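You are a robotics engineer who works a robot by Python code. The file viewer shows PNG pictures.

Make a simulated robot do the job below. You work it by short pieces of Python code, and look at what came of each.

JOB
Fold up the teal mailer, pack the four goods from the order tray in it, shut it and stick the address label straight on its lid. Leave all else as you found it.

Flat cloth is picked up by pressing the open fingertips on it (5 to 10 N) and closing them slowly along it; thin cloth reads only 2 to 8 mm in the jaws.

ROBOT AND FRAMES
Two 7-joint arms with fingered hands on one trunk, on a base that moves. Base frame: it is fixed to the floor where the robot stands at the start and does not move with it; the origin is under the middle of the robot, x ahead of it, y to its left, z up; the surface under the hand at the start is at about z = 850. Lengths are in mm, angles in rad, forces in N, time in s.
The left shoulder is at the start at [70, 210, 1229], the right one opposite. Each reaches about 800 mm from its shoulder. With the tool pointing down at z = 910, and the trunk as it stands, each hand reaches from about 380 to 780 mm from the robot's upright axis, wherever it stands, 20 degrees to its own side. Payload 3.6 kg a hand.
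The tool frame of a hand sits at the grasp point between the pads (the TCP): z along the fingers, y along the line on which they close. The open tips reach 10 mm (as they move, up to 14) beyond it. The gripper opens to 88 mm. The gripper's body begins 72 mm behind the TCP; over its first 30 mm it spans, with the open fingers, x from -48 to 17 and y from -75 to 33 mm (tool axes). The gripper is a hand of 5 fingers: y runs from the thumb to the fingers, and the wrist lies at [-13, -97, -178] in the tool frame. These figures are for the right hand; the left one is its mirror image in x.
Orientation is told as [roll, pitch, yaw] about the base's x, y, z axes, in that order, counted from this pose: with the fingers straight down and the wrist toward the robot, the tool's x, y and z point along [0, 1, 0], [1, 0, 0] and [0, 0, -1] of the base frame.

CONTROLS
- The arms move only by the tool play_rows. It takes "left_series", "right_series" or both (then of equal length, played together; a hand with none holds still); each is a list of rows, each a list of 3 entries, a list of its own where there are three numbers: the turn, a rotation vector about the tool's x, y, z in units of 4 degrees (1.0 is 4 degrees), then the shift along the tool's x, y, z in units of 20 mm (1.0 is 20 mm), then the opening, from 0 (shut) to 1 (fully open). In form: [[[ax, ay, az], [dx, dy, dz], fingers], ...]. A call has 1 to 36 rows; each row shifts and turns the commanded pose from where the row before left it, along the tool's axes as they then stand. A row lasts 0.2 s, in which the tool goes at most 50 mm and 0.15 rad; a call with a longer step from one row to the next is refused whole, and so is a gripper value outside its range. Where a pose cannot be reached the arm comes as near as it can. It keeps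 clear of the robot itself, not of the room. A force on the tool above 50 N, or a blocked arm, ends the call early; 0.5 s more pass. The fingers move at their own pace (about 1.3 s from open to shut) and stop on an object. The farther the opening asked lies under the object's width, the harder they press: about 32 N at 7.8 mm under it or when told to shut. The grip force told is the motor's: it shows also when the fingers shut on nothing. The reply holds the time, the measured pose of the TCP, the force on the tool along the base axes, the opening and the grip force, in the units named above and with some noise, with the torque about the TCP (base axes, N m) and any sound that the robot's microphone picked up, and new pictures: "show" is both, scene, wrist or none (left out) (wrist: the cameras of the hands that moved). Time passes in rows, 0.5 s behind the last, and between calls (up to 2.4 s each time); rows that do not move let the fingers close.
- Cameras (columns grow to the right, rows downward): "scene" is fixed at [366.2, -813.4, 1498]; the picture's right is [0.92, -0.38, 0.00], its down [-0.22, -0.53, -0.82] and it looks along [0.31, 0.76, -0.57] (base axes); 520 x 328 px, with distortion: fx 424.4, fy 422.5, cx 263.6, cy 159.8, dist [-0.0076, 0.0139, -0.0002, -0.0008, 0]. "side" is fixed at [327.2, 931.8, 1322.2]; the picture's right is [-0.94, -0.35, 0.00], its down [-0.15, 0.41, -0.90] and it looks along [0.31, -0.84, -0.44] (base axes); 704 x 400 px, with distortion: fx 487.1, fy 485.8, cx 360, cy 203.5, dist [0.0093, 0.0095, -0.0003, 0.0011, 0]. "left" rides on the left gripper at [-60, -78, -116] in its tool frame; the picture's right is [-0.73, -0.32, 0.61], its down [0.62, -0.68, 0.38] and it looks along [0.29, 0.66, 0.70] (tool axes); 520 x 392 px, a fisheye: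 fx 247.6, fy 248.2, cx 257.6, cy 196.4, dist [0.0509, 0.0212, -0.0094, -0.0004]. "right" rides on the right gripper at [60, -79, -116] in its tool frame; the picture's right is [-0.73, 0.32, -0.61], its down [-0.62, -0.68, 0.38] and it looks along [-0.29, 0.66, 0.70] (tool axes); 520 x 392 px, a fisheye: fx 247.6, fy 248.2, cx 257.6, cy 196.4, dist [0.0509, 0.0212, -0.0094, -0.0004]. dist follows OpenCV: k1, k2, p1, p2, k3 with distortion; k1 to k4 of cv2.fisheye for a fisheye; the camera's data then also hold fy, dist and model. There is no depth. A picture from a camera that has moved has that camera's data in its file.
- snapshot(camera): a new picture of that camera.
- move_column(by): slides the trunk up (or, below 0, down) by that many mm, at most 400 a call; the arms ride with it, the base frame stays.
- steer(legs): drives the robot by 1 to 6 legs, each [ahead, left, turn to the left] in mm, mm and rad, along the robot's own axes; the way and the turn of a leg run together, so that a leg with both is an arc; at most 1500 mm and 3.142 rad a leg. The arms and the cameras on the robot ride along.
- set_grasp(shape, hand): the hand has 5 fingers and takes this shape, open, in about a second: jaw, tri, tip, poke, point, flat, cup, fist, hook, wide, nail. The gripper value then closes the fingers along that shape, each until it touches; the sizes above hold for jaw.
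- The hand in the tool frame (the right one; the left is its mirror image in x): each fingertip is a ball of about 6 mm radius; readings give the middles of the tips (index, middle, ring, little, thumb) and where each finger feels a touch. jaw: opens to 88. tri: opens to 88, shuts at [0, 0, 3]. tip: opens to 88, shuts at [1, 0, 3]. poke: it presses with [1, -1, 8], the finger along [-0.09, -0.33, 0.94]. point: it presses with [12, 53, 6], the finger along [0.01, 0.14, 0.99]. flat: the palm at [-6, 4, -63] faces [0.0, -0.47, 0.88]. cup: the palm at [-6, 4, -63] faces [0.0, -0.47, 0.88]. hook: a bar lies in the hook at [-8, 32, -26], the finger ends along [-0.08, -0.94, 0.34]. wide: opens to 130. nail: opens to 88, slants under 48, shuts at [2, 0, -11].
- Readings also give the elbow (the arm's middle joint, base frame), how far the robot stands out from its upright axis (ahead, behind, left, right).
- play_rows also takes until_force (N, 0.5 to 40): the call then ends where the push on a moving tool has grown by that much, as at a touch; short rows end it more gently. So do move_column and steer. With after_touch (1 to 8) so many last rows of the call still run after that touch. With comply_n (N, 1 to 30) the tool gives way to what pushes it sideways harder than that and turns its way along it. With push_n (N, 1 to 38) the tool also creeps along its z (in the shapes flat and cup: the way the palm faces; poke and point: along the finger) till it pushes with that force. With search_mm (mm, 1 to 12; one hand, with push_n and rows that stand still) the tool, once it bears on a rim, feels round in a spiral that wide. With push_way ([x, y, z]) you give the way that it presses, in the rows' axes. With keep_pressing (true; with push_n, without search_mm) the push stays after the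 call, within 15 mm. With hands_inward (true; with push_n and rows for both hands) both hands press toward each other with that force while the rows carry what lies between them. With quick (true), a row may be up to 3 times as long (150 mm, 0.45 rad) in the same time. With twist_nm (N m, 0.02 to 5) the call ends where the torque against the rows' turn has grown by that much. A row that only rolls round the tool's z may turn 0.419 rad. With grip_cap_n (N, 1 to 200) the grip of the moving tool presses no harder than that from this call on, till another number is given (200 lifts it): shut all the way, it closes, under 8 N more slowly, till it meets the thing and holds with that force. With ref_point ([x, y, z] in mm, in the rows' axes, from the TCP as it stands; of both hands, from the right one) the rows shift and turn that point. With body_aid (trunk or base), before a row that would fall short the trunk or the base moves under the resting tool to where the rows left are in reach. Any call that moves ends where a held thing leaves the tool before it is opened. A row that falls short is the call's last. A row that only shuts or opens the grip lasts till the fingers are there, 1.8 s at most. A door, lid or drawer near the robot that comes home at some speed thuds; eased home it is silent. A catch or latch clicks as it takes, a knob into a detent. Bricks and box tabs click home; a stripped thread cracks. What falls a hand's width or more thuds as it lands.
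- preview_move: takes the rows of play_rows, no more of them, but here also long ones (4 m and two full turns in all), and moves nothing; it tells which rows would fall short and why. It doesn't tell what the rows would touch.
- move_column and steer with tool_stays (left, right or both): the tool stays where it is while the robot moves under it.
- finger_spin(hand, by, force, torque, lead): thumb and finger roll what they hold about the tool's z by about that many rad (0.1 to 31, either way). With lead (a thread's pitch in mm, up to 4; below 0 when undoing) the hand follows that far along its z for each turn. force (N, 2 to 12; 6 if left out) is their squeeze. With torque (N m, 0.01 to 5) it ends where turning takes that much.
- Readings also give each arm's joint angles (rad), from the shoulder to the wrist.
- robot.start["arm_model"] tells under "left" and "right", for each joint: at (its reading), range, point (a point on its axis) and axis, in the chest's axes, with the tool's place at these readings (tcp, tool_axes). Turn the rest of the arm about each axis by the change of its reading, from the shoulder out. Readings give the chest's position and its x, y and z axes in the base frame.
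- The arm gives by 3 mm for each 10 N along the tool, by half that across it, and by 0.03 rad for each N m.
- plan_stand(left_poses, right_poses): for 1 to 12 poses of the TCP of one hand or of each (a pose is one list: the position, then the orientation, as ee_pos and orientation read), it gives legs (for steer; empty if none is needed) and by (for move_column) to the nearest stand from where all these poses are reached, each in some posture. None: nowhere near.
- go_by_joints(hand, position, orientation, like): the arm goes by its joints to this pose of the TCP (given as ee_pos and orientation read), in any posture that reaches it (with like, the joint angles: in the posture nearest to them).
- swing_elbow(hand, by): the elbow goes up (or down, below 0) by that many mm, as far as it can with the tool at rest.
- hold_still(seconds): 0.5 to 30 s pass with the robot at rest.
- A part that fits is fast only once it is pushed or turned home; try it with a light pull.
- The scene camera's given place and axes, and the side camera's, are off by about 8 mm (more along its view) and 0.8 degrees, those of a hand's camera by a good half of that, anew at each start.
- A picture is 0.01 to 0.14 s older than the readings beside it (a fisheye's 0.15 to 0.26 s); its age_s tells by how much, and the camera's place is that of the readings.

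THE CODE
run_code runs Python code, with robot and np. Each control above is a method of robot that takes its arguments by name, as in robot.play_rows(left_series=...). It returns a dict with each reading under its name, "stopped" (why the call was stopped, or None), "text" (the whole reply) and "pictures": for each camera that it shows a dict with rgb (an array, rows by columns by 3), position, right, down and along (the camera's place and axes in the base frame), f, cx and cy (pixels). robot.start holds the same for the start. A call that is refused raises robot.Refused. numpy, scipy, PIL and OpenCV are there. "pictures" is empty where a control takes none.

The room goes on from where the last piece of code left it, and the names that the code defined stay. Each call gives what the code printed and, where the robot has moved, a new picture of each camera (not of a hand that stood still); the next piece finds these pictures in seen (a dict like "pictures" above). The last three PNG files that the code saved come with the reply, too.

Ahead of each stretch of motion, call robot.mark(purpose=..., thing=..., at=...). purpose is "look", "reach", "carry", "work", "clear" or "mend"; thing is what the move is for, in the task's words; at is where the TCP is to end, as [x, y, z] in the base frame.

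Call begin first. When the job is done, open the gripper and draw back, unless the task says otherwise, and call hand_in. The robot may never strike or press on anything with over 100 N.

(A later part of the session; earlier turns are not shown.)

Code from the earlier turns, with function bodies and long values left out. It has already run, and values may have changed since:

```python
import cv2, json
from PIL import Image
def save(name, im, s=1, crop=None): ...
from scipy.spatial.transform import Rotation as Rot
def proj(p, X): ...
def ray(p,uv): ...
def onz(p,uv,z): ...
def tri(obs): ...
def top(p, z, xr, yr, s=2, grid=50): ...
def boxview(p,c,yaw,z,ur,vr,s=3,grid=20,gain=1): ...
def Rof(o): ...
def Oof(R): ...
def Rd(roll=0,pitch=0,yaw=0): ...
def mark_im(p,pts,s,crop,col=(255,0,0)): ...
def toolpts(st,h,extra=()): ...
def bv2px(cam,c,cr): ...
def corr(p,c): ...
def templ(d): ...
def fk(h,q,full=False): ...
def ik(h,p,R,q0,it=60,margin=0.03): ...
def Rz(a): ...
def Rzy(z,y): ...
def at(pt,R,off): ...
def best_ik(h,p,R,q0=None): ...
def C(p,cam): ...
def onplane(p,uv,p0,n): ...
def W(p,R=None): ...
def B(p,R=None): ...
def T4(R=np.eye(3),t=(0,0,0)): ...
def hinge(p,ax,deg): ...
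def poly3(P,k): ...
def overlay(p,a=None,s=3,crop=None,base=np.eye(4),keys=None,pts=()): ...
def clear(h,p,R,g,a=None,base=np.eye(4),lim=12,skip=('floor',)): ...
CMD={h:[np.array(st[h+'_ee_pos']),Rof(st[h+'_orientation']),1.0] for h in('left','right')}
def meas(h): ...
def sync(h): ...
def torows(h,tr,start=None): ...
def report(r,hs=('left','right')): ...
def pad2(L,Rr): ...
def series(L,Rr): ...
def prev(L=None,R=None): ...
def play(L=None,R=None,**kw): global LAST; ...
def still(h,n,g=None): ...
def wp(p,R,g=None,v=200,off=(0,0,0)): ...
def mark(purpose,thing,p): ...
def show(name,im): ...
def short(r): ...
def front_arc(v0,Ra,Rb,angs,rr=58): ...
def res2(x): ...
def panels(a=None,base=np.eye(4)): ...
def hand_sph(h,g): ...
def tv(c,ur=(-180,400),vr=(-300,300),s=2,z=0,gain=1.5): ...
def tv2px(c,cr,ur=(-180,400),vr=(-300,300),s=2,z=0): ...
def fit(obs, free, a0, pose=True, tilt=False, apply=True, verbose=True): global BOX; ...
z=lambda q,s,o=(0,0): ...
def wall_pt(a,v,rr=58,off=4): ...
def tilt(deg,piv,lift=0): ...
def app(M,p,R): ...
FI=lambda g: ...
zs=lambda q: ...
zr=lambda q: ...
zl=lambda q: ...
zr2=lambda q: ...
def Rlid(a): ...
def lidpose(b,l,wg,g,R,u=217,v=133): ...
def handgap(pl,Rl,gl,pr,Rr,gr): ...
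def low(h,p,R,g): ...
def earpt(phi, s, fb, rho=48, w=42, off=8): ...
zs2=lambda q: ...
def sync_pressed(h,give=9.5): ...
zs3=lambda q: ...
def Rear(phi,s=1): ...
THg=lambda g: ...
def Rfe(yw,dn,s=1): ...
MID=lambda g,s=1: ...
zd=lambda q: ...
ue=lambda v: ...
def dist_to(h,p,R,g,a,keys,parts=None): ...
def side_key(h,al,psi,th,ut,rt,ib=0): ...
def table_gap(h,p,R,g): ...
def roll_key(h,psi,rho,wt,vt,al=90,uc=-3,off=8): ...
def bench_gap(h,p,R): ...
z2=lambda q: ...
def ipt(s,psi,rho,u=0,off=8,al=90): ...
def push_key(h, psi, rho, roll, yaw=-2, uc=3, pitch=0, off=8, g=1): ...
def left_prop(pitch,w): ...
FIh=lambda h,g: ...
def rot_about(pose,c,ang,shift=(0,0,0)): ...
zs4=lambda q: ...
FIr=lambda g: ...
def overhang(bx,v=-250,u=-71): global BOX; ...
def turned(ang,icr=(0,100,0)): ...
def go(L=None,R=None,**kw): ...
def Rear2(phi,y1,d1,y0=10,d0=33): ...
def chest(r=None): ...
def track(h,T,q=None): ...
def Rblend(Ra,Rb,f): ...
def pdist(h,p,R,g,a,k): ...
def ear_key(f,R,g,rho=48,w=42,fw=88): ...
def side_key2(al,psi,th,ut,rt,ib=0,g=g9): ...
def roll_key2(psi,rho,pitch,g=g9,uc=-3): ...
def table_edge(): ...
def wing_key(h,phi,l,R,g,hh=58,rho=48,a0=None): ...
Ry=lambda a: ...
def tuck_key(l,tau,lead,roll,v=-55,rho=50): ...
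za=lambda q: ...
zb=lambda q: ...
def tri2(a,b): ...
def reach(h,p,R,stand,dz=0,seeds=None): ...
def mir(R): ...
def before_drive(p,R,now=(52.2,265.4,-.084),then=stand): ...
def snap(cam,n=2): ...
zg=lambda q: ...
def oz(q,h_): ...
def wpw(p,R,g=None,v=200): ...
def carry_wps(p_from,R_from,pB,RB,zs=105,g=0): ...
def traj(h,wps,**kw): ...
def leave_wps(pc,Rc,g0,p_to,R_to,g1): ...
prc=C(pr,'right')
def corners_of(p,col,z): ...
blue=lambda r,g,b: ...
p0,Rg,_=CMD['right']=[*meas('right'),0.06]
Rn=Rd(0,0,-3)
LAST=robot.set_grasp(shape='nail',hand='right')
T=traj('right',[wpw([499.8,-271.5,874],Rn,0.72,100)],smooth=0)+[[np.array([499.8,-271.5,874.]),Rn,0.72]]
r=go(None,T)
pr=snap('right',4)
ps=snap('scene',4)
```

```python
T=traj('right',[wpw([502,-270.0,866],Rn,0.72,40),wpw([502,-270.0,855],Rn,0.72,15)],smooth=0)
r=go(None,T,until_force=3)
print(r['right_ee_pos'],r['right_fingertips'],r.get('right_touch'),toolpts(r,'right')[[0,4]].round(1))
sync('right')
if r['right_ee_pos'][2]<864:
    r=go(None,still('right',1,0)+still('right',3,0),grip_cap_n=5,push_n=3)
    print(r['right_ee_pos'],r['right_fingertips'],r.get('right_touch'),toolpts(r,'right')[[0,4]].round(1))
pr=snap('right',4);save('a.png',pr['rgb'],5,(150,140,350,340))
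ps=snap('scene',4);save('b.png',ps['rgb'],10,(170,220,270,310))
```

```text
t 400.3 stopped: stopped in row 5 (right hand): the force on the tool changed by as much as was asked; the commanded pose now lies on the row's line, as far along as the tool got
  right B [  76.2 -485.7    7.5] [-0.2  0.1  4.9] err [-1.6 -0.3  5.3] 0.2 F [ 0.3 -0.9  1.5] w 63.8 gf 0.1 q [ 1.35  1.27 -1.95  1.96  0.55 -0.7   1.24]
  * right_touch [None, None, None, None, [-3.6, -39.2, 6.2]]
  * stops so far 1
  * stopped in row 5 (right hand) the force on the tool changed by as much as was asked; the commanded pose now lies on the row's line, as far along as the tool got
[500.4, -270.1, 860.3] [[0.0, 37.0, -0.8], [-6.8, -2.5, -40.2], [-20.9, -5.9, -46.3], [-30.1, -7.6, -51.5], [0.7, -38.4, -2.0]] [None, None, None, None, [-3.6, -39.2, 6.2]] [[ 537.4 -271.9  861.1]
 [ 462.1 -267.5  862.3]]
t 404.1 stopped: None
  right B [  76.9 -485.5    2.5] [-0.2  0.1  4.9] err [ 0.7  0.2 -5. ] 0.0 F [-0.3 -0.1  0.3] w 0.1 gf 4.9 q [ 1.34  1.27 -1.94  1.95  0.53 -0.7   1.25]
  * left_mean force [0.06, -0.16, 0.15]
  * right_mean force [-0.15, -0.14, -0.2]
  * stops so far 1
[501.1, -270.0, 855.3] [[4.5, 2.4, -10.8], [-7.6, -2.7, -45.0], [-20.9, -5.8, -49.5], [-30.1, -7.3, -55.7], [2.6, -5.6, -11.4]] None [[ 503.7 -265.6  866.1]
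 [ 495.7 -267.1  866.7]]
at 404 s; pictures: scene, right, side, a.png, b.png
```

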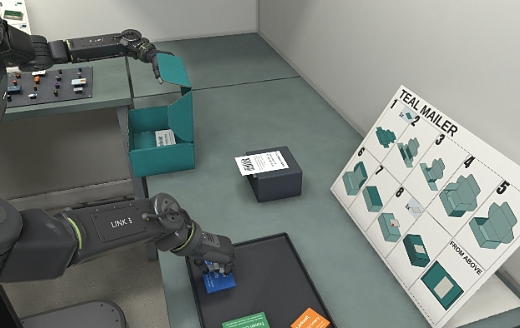

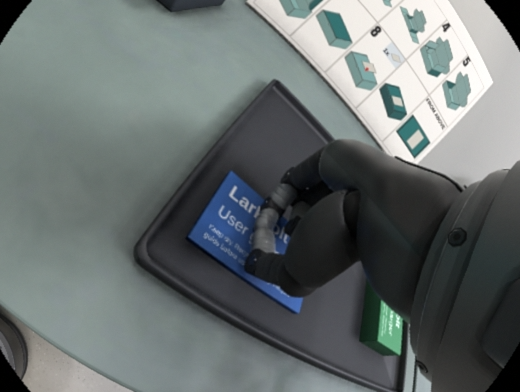

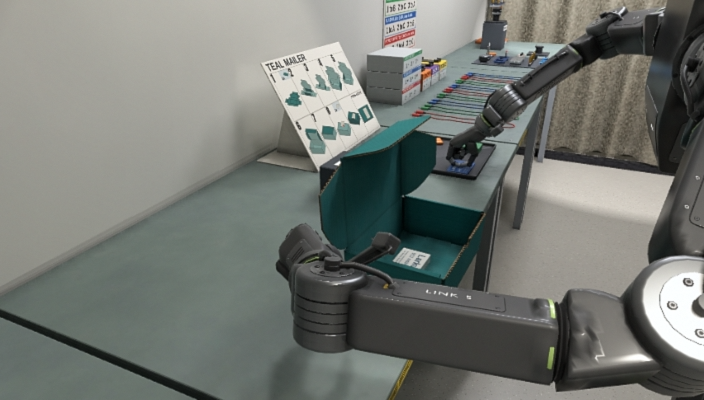

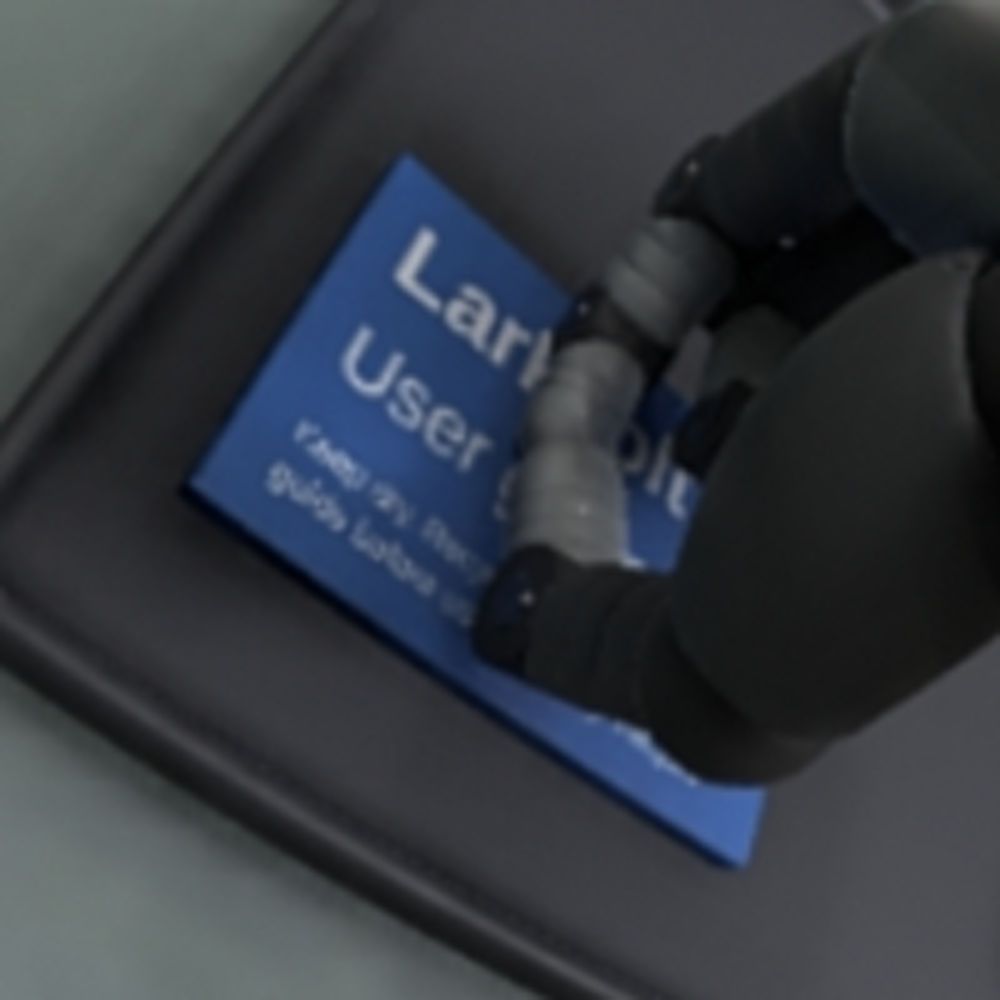

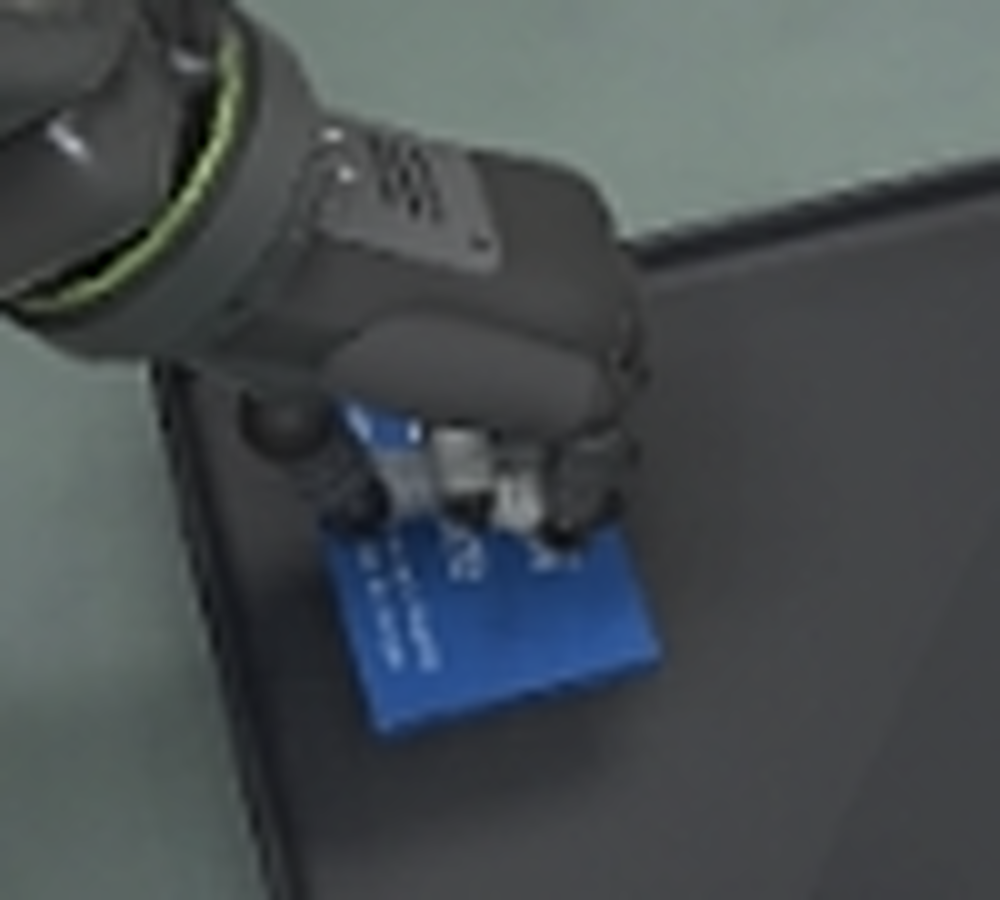

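```python
sync('right');p0=CMD['right'][0]
mark('mend','user guide',[500,-270,856])
T=traj('right',[wpw([500.3,-270.0,866],Rn,0.65,20)],smooth=0)
T+=[[T[-1][0],Rn,0.65]]*2
r=go(None,T)
print(r['right_ee_pos'],r['right_fingertips'],r.get('right_touch'),toolpts(r,'right')[[0,4]].round(1))
pr=snap('right',4);save('a.png',pr['rgb'],5,(150,140,350,340))
ps=snap('scene',4);save('b.png',ps['rgb'],10,(170,220,270,310))
prc=C(pr,'right');print(corners_of(prc,blue,858.7))
```

```text
t 405.8 stopped: None
  right B [  76.2 -486.1   12.5] [ 0.3 -0.1  4.5] err [ 0.2 -0.5 -0.7] 0.4 F [-0.3 -0.1  0.3] w 57.2 gf 0.3 q [ 1.36  1.29 -1.94  1.98  0.56 -0.71  1.24]
  * left_mean force [-0.28, -0.26, -0.11]
  * right_mean force [-0.17, 0.07, 0.08]
  * stops so far 1
[500.4, -270.5, 865.3] [[0.0, 34.6, -5.0], [-7.0, -3.5, -39.0], [-21.2, -6.1, -47.1], [-31.2, -6.5, -51.8], [0.2, -34.7, -5.9]] None [[ 534.9 -272.5  870.4]
 [ 465.8 -268.3  871.1]]
(((502.3819274902344, -267.13775634765625), (65.7718505859375, 52.877681732177734), 86.0440902709961), array([[ 473.74, -298.12],
       [ 526.49, -301.77],
       [ 531.03, -236.15],
       [ 478.27, -232.51]], dtype=float32))
at 406 s; pictures: scene, right, side, a.png, b.png
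```

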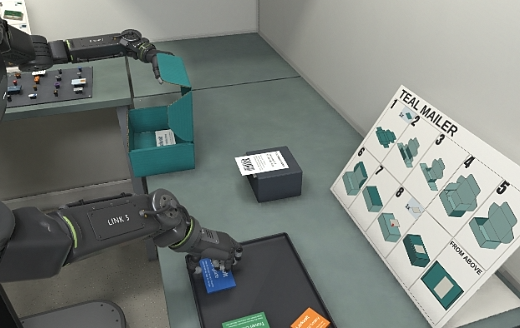

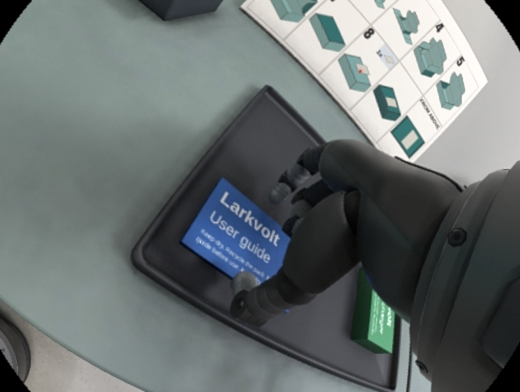

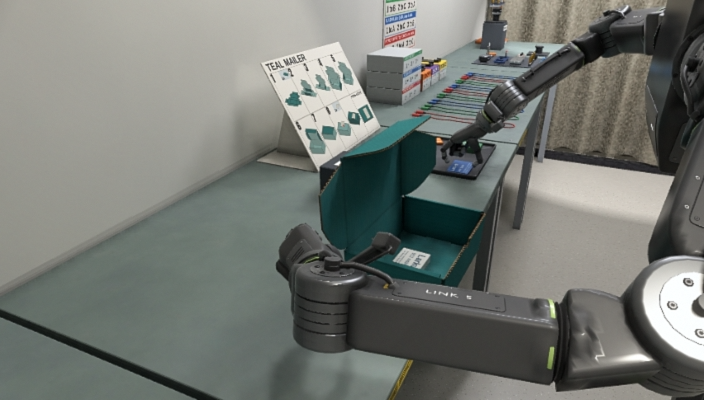

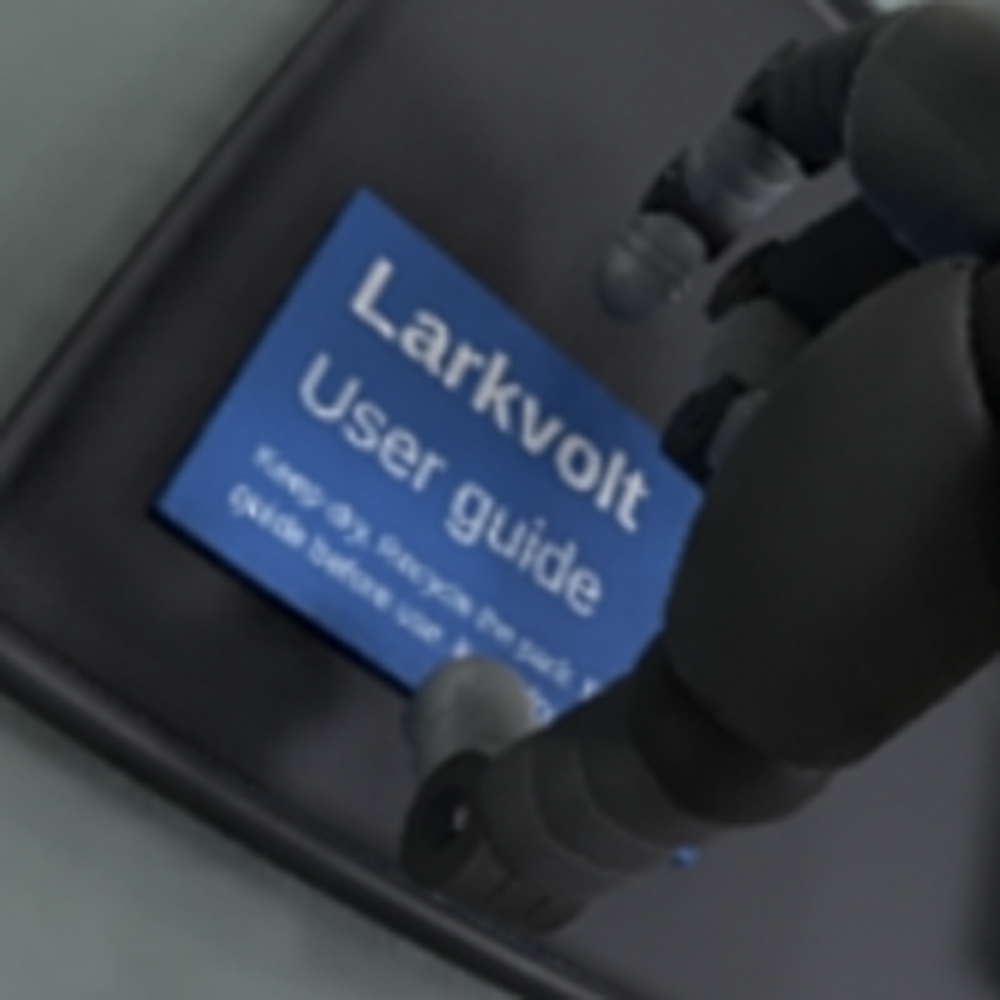

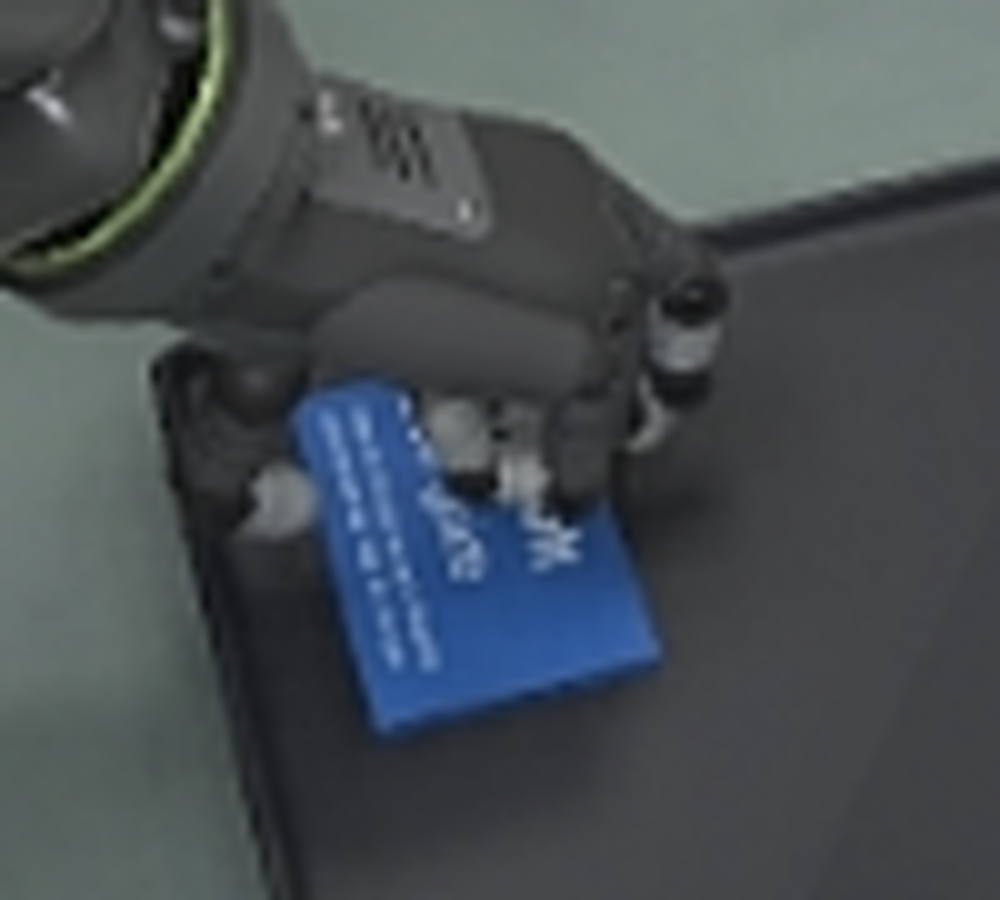

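```python
T=traj('right',[wpw([501.2,-270.0,859],Rn,0.65,25),wpw([501.2,-270.0,849],Rn,0.65,10)],smooth=0)
r=go(None,T,until_force=5)
print(r['right_ee_pos'],r['right_fingertips'],r.get('right_touch'),toolpts(r,'right')[[0,4]].round(1))
pr=snap('right',4);save('a.png',pr['rgb'],5,(150,140,350,340))
ps=snap('scene',4);save('b.png',ps['rgb'],10,(170,220,270,310))
for i in range(4):
    q=robot.snapshot(camera='side');print(q['right_ee_pos'],q['right_force'],[q['right_fingertips'][k] for k in (0,4)],q.get('right_touch'))
```

```text
t 407.5 stopped: stopped in row 6 (right hand): the force on the tool changed by as much as was asked; the commanded pose now lies on the row's line, as far along as the tool got
  right B [  77.7 -485.3    2.7] [ 0.3 -0.1  4.5] err [0.7 0.2 6.5] 0.4 F [-0.7  0.2  2.2] w 57.5 gf 0.2 q [ 1.33  1.27 -1.93  1.95  0.54 -0.7   1.26]
  * right_touch [None, None, None, None, [-2.8, -33.7, 1.2]]
  * stops so far 1
  * stopped in row 6 (right hand) the force on the tool changed by as much as was asked; the commanded pose now lies on the row's line, as far along as the tool got
[501.9, -269.9, 855.5] [[0.0, 34.6, -5.0], [-7.0, -3.5, -39.0], [-21.2, -6.1, -47.1], [-31.2, -6.5, -51.8], [0.2, -34.7, -5.9]] [None, None, None, None, [-2.8, -33.7, 1.2]] [[ 536.4 -271.9  860.5]
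 [ 467.3 -267.7  861.4]]
Traceback (most recent call last):
  File "code164", line 7, in <module>
    q=robot.snapshot(camera='side');print(q['right_ee_pos'],q['right_force'],[q['right_fingertips'][k] for k in (0,4)],q.get('right_touch'))
                                          ~^^^^^^^^^^^^^^^^
KeyError: 'right_ee_pos'
at 407 s; pictures: scene, right, side, a.png, b.png
```

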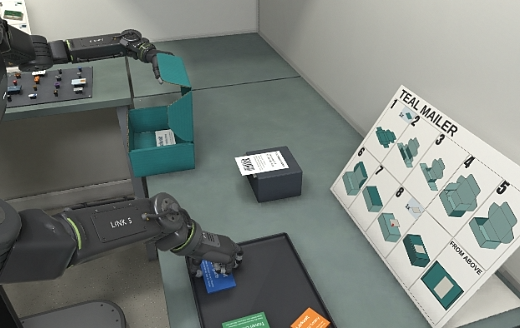

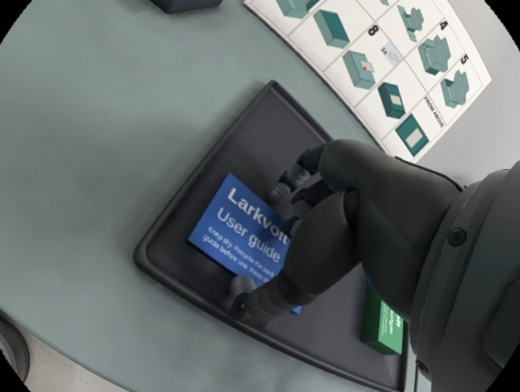

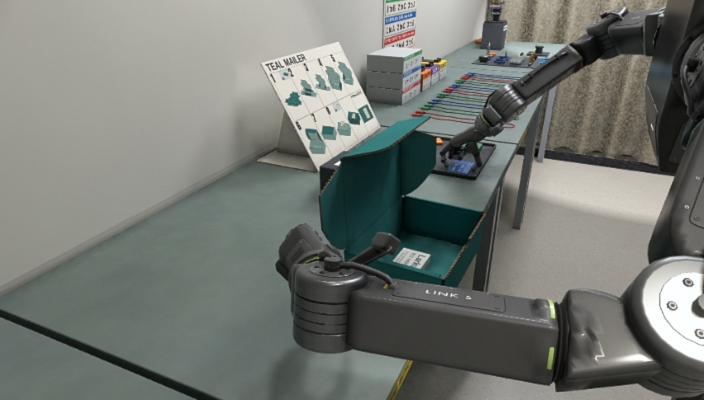

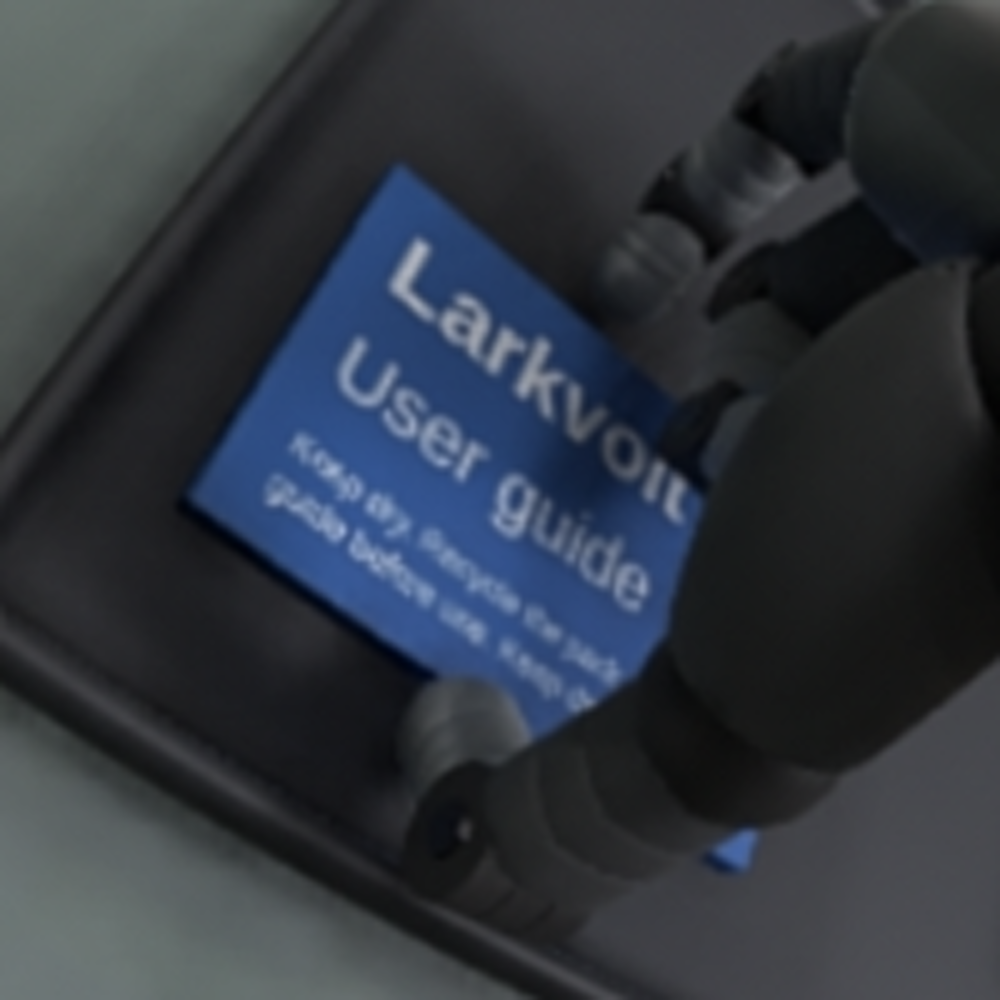

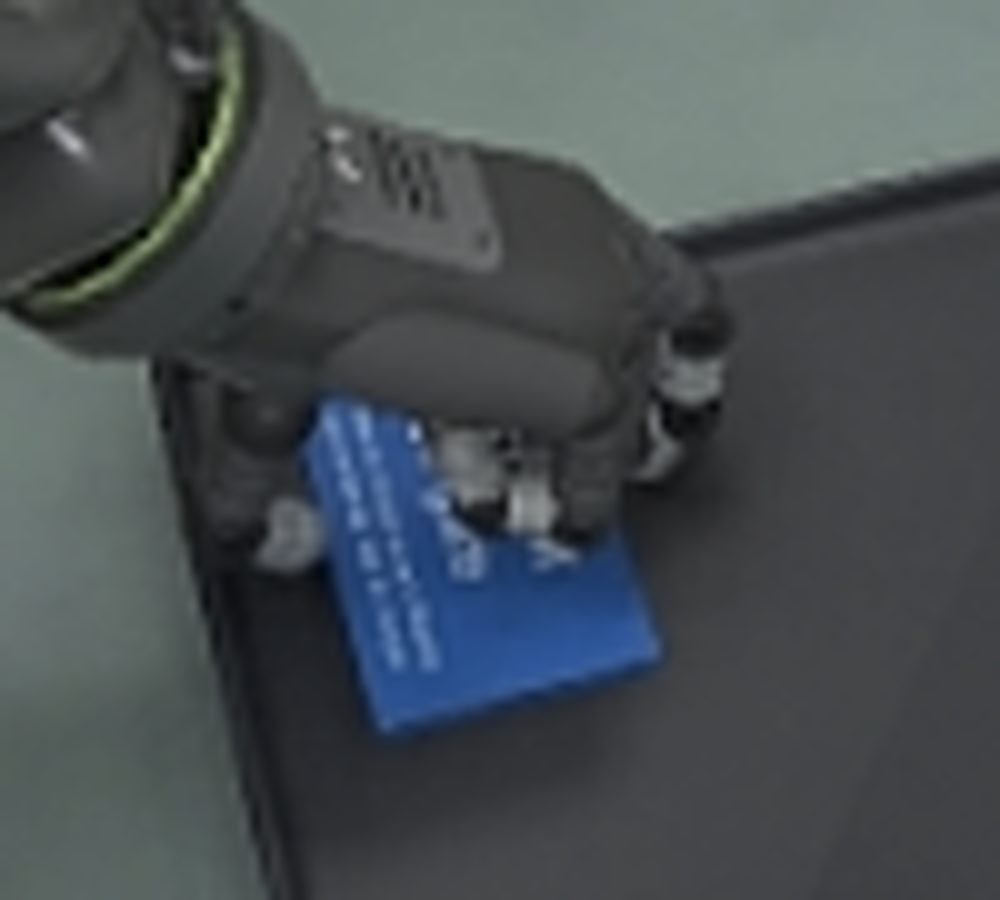

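```python
sync_pressed('right',0.7);p0,Rn2,_=CMD['right'];CMD['right'][2]=0.65
p1=p0+[-0.5,0,-2.0];p2=p0+[-0.5,0,-3.5]
T=[[p1,Rn2,0.65],[p1,Rn2,0.65],[p2,Rn2,0.54],[p2,Rn2,0.54]]+[[p2,Rn2,0.54]]*3
r=go(None,T,grip_cap_n=6)
print(r['right_ee_pos'],r['right_fingertips'],r.get('right_touch'),toolpts(r,'right')[[0,4]].round(1))
pr=snap('right',4);save('a.png',pr['rgb'],5,(150,140,350,340))
ps=snap('scene',4);save('b.png',ps['rgb'],10,(170,220,270,310))
```

```text
t 408.9 stopped: None
  right B [  77.7 -485.7    0.8] [ 0.3 -0.2  4.5] err [ 0.5 -0.3  2.3] 0.2 F [1.  0.4 2.6] w 54.2 gf 4.8 q [ 1.32  1.27 -1.93  1.95  0.53 -0.69  1.26]
  * left_mean force [0.15, 0.06, 0.29]
  * right_mean force [0.03, 0.26, 3.63]
  * right_touch [[-0.7, 28.2, -3.9], None, None, None, [-0.1, -27.9, -5.4]]
  * stops so far 1
[501.9, -270.3, 853.6] [[0.0, 31.1, -6.7], [-6.8, -2.1, -45.1], [-21.5, -5.7, -50.1], [-30.4, -5.8, -56.1], [-0.1, -32.7, -8.3]] [[-0.7, 28.2, -3.9], None, None, None, [-0.1, -27.9, -5.4]] [[ 532.9 -272.1  860.4]
 [ 469.2 -268.5  861.8]]
at 409 s; pictures: scene, right, side, a.png, b.png
```

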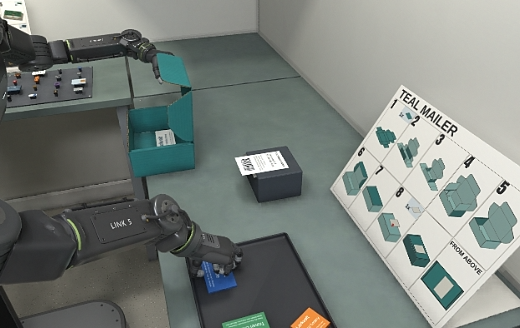

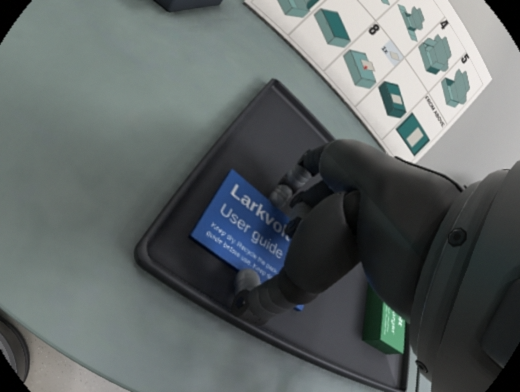

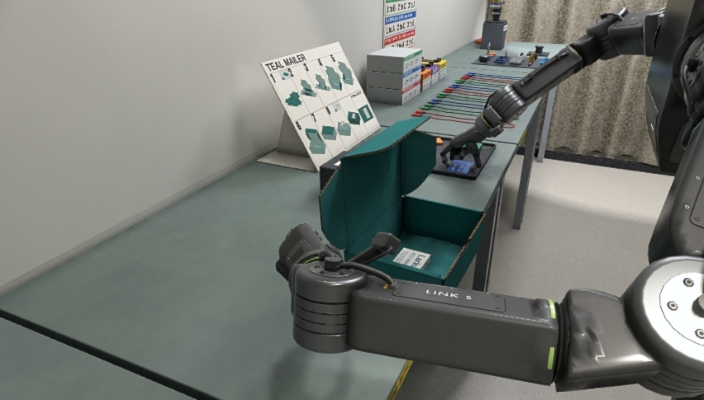

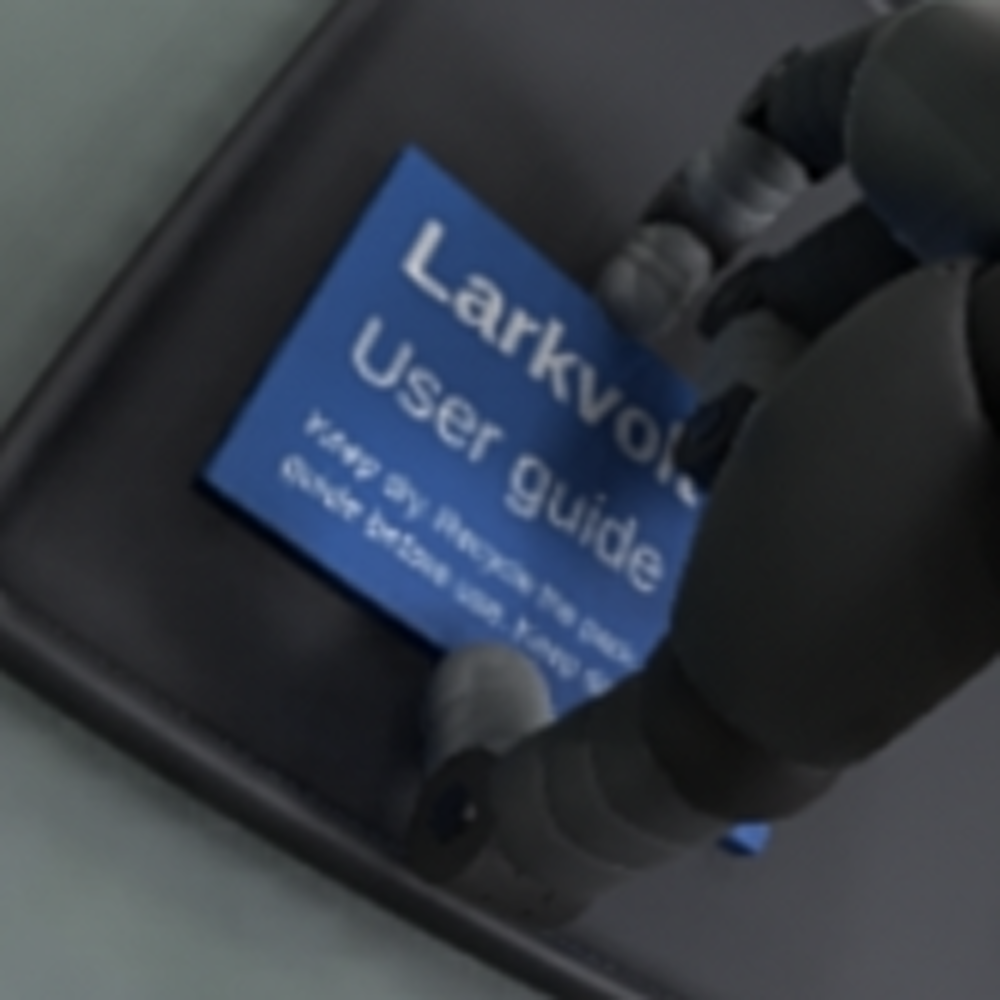

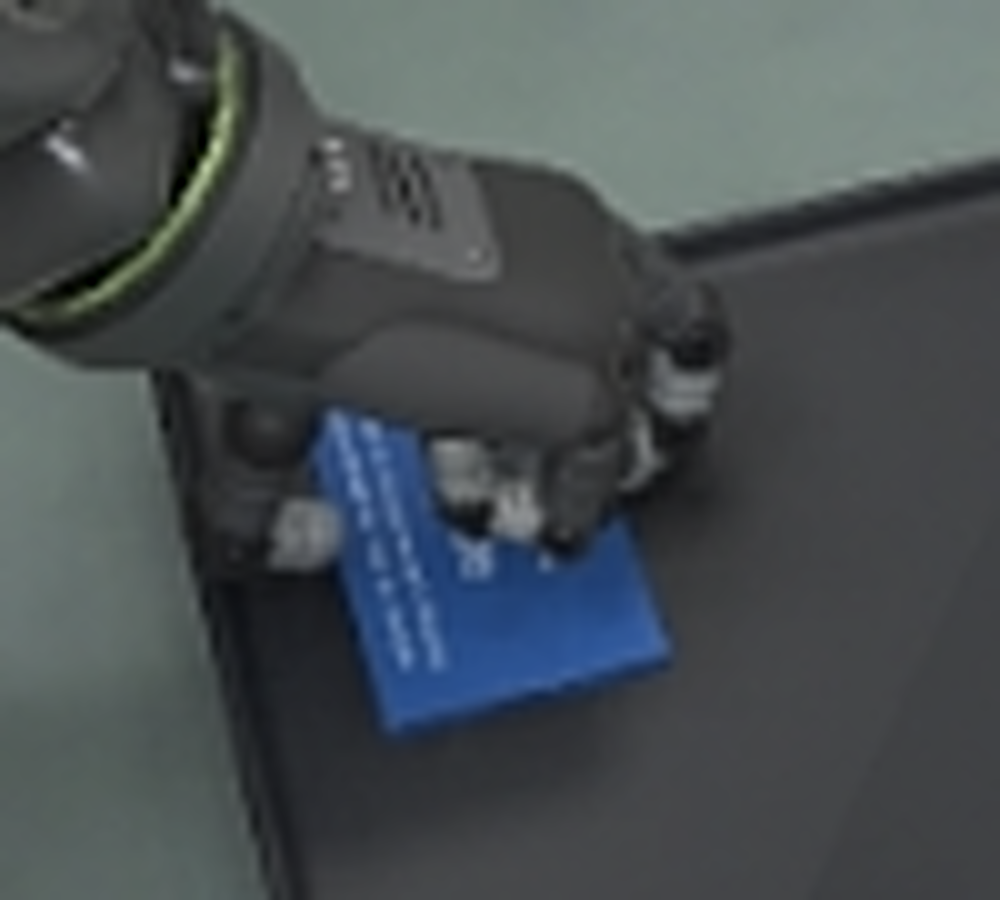

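```python
p0,Rn2,_=CMD['right']
piv=np.array([532.9,-272.1,858.1])
Rt=Rot.from_rotvec(np.radians([0,-2.0,0])).as_matrix()
p1=piv+Rt@(p0-piv)+[0,0,-1.5];Rn3=Rt@Rn2
T=[[p1,Rn3,0.54]]*4
r=go(None,T,grip_cap_n=4)
print(r['right_ee_pos'],r['right_fingertips'],r.get('right_touch'),toolpts(r,'right')[[0,4]].round(1),r['right_ft_torque'])
pr=snap('right',4);save('a.png',pr['rgb'],5,(150,140,350,340))
ps=snap('scene',4);save('b.png',ps['rgb'],10,(170,220,270,310))
```

```text
t 409.8 stopped: None
  right B [  75.8 -485.1    1.2] [ 0.3 -1.4  4.9] err [-1.6  0.3  5.3] 0.7 F [-0.2 -0.6  9.8] w 52.0 gf 4.0 q [ 1.3   1.27 -1.92  1.95  0.47 -0.68  1.29]
  * left_mean force [0.27, 0.15, 0.31]
  * right_mean force [-0.16, -0.65, 8.82]
  * right_touch [[-0.4, 28.0, -4.7], None, None, None, [-2.9, -29.2, -2.8]]
  * stops so far 1
[500.1, -269.4, 854.0] [[0.0, 31.1, -6.7], [-6.3, -2.5, -47.4], [-21.6, -5.6, -52.7], [-31.1, -4.6, -57.5], [-0.3, -31.9, -8.8]] [[-0.4, 28.0, -4.7], None, None, None, [-2.9, -29.2, -2.8]] [[ 531.  -271.   861.5]
 [ 468.  -268.1  862. ]] [-0.03, 0.19, -0.03]
at 410 s; pictures: scene, side, a.png, b.png
```

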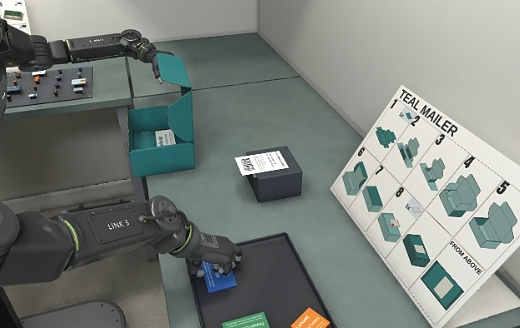

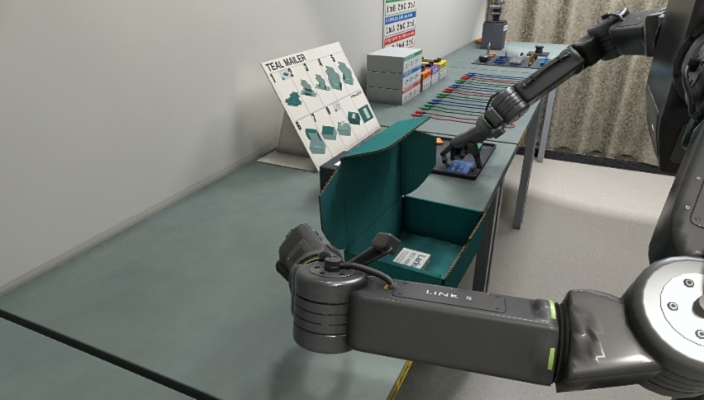

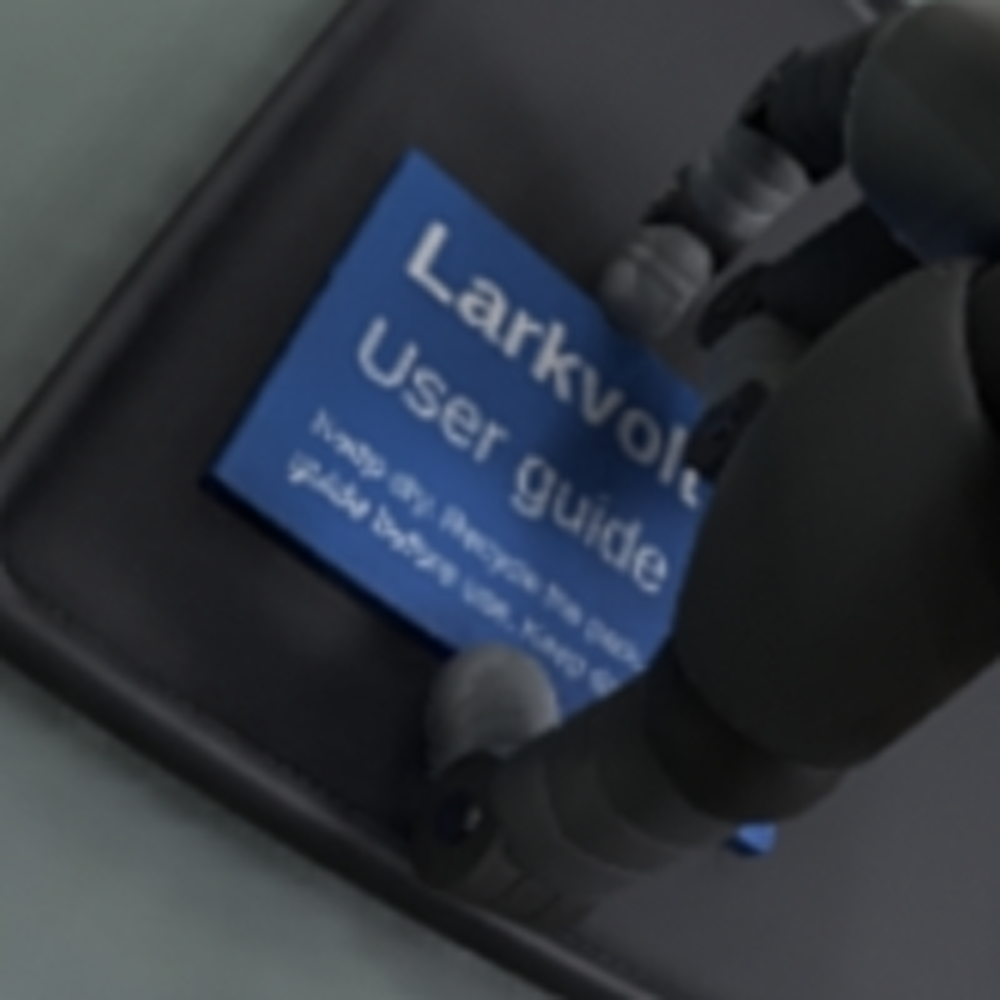

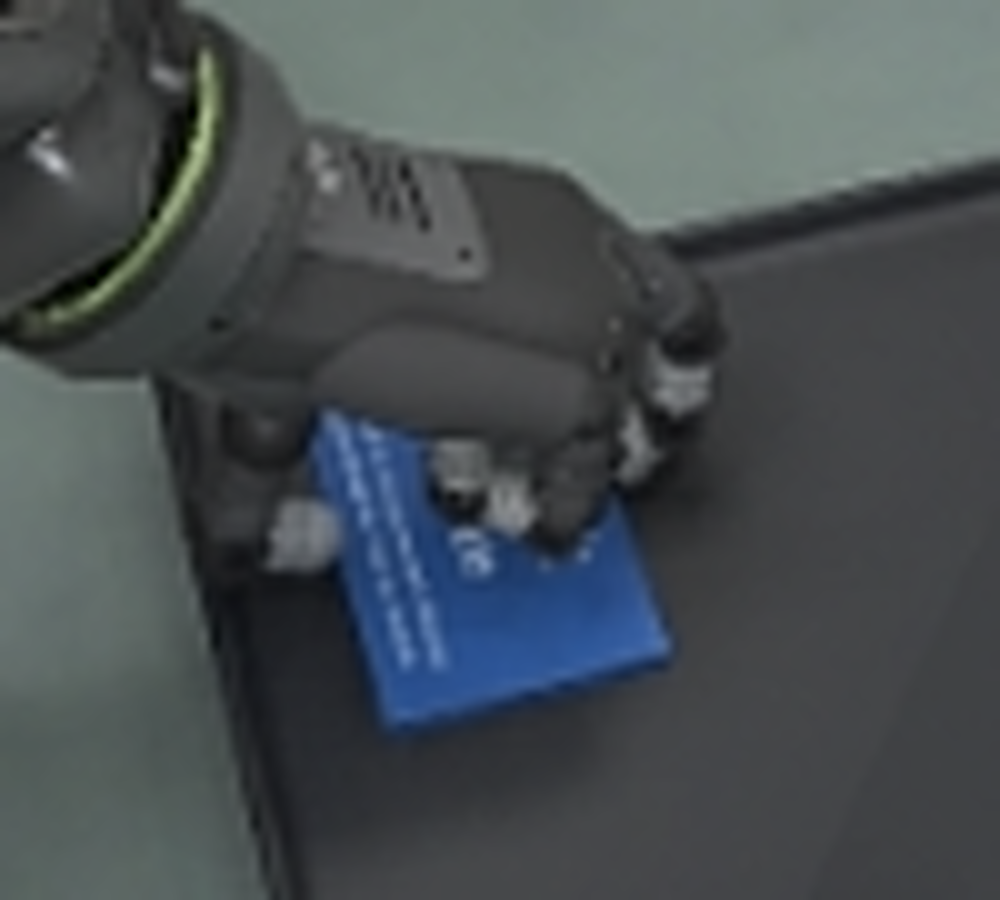

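```python
prc=C(pr,'right')
pts=[[x,y,zz] for x in (480,520) for y in range(-230,-194,5) for zz in (854.3,)]
im=mark_im(prc,pts,7,(140,110,290,270))
pts2=[[x,y,863] for x in (500,) for y in range(-220,-194,5)]
for q in proj(prc,pts2): cv2.circle(im,(int((q[0]-140+.5)*7),int((q[1]-110+.5)*7)),3,(0,255,0),-1)
Image.fromarray(np.clip(im*1.6,0,255).astype(np.uint8)).save('a.png')
print(corners_of(prc,blue,858.8))
```

```text
(((504.1629333496094, -263.2489929199219), (57.2403450012207, 53.03385543823242), 86.90232849121094), array([[ 476.14, -290.39],
       [ 529.09, -293.26],
       [ 532.19, -236.1 ],
       [ 479.23, -233.24]], dtype=float32))
at 410 s; pictures: a.png
```

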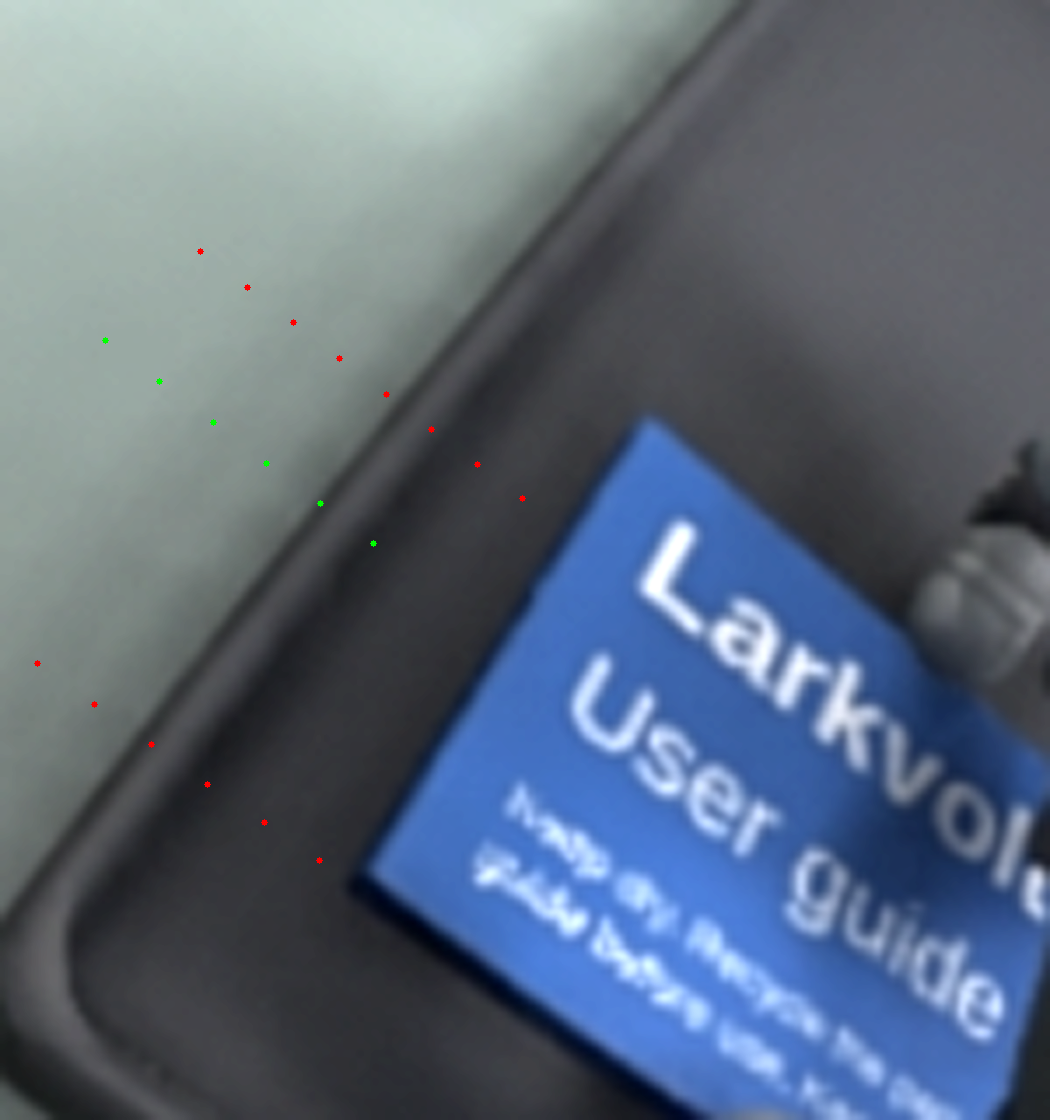

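```python
pm,Rm=meas('right')
piv=(toolpts(LAST,'right')[[0,4]]).mean(0)
def rolled(a,dp):
    Rt=Rot.from_rotvec(np.radians([a,0,0])).as_matrix()
    return [piv+Rt@(pm-piv)+dp,Rt@Rm,0.54]
T=[rolled(3,[0,0,6]),rolled(7,[0.5,6,12]),rolled(7,[1.5,21,12]),rolled(7,[2,30,9]),rolled(7,[2,30,6.5])]
mark('mend','user guide',T[-1][0])
r=go(None,T,grip_cap_n=2.5)
print(r['right_ee_pos'],r['right_fingertips'],r.get('right_touch'),toolpts(r,'right')[[0,4]].round(1),r['right_ft_torque'])
pr=snap('right',4);save('a.png',pr['rgb'],5,(150,140,350,340))
ps=snap('scene',4);save('b.png',ps['rgb'],10,(170,220,270,310))
pd_=snap('side',4);save('c.png',pd_['rgb'],12,(425,130,505,195))
```

```text
t 410.9 stopped: stopped in row 4 (right hand): the held thing left the tool; the commanded pose is now the measured one
  right B [  74.7 -478.8   11.4] [ 5.8 -1.   4.8] err [  1.1 -24.6   3.6] 1.4 F [-0.   0.1 -0.8] w 52.8 gf 3.1 q [ 1.29  1.3  -1.9   1.95  0.56 -0.59  1.26]
  * stops so far 1
  * stopped in row 4 (right hand) the held thing left the tool; the commanded pose is now the measured one
[499.9, -263.0, 864.2] [[0.2, 30.0, -8.6], [-7.1, -2.6, -41.9], [-20.7, -6.2, -48.2], [-30.4, -7.0, -53.5], [-0.3, -31.1, -8.3]] None [[ 529.7 -265.3  873.3]
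 [ 468.6 -262.5  871.9]] [0.05, 0.0, -0.02]
at 411 s; pictures: scene, right, side, a.png, b.png, c.png
```

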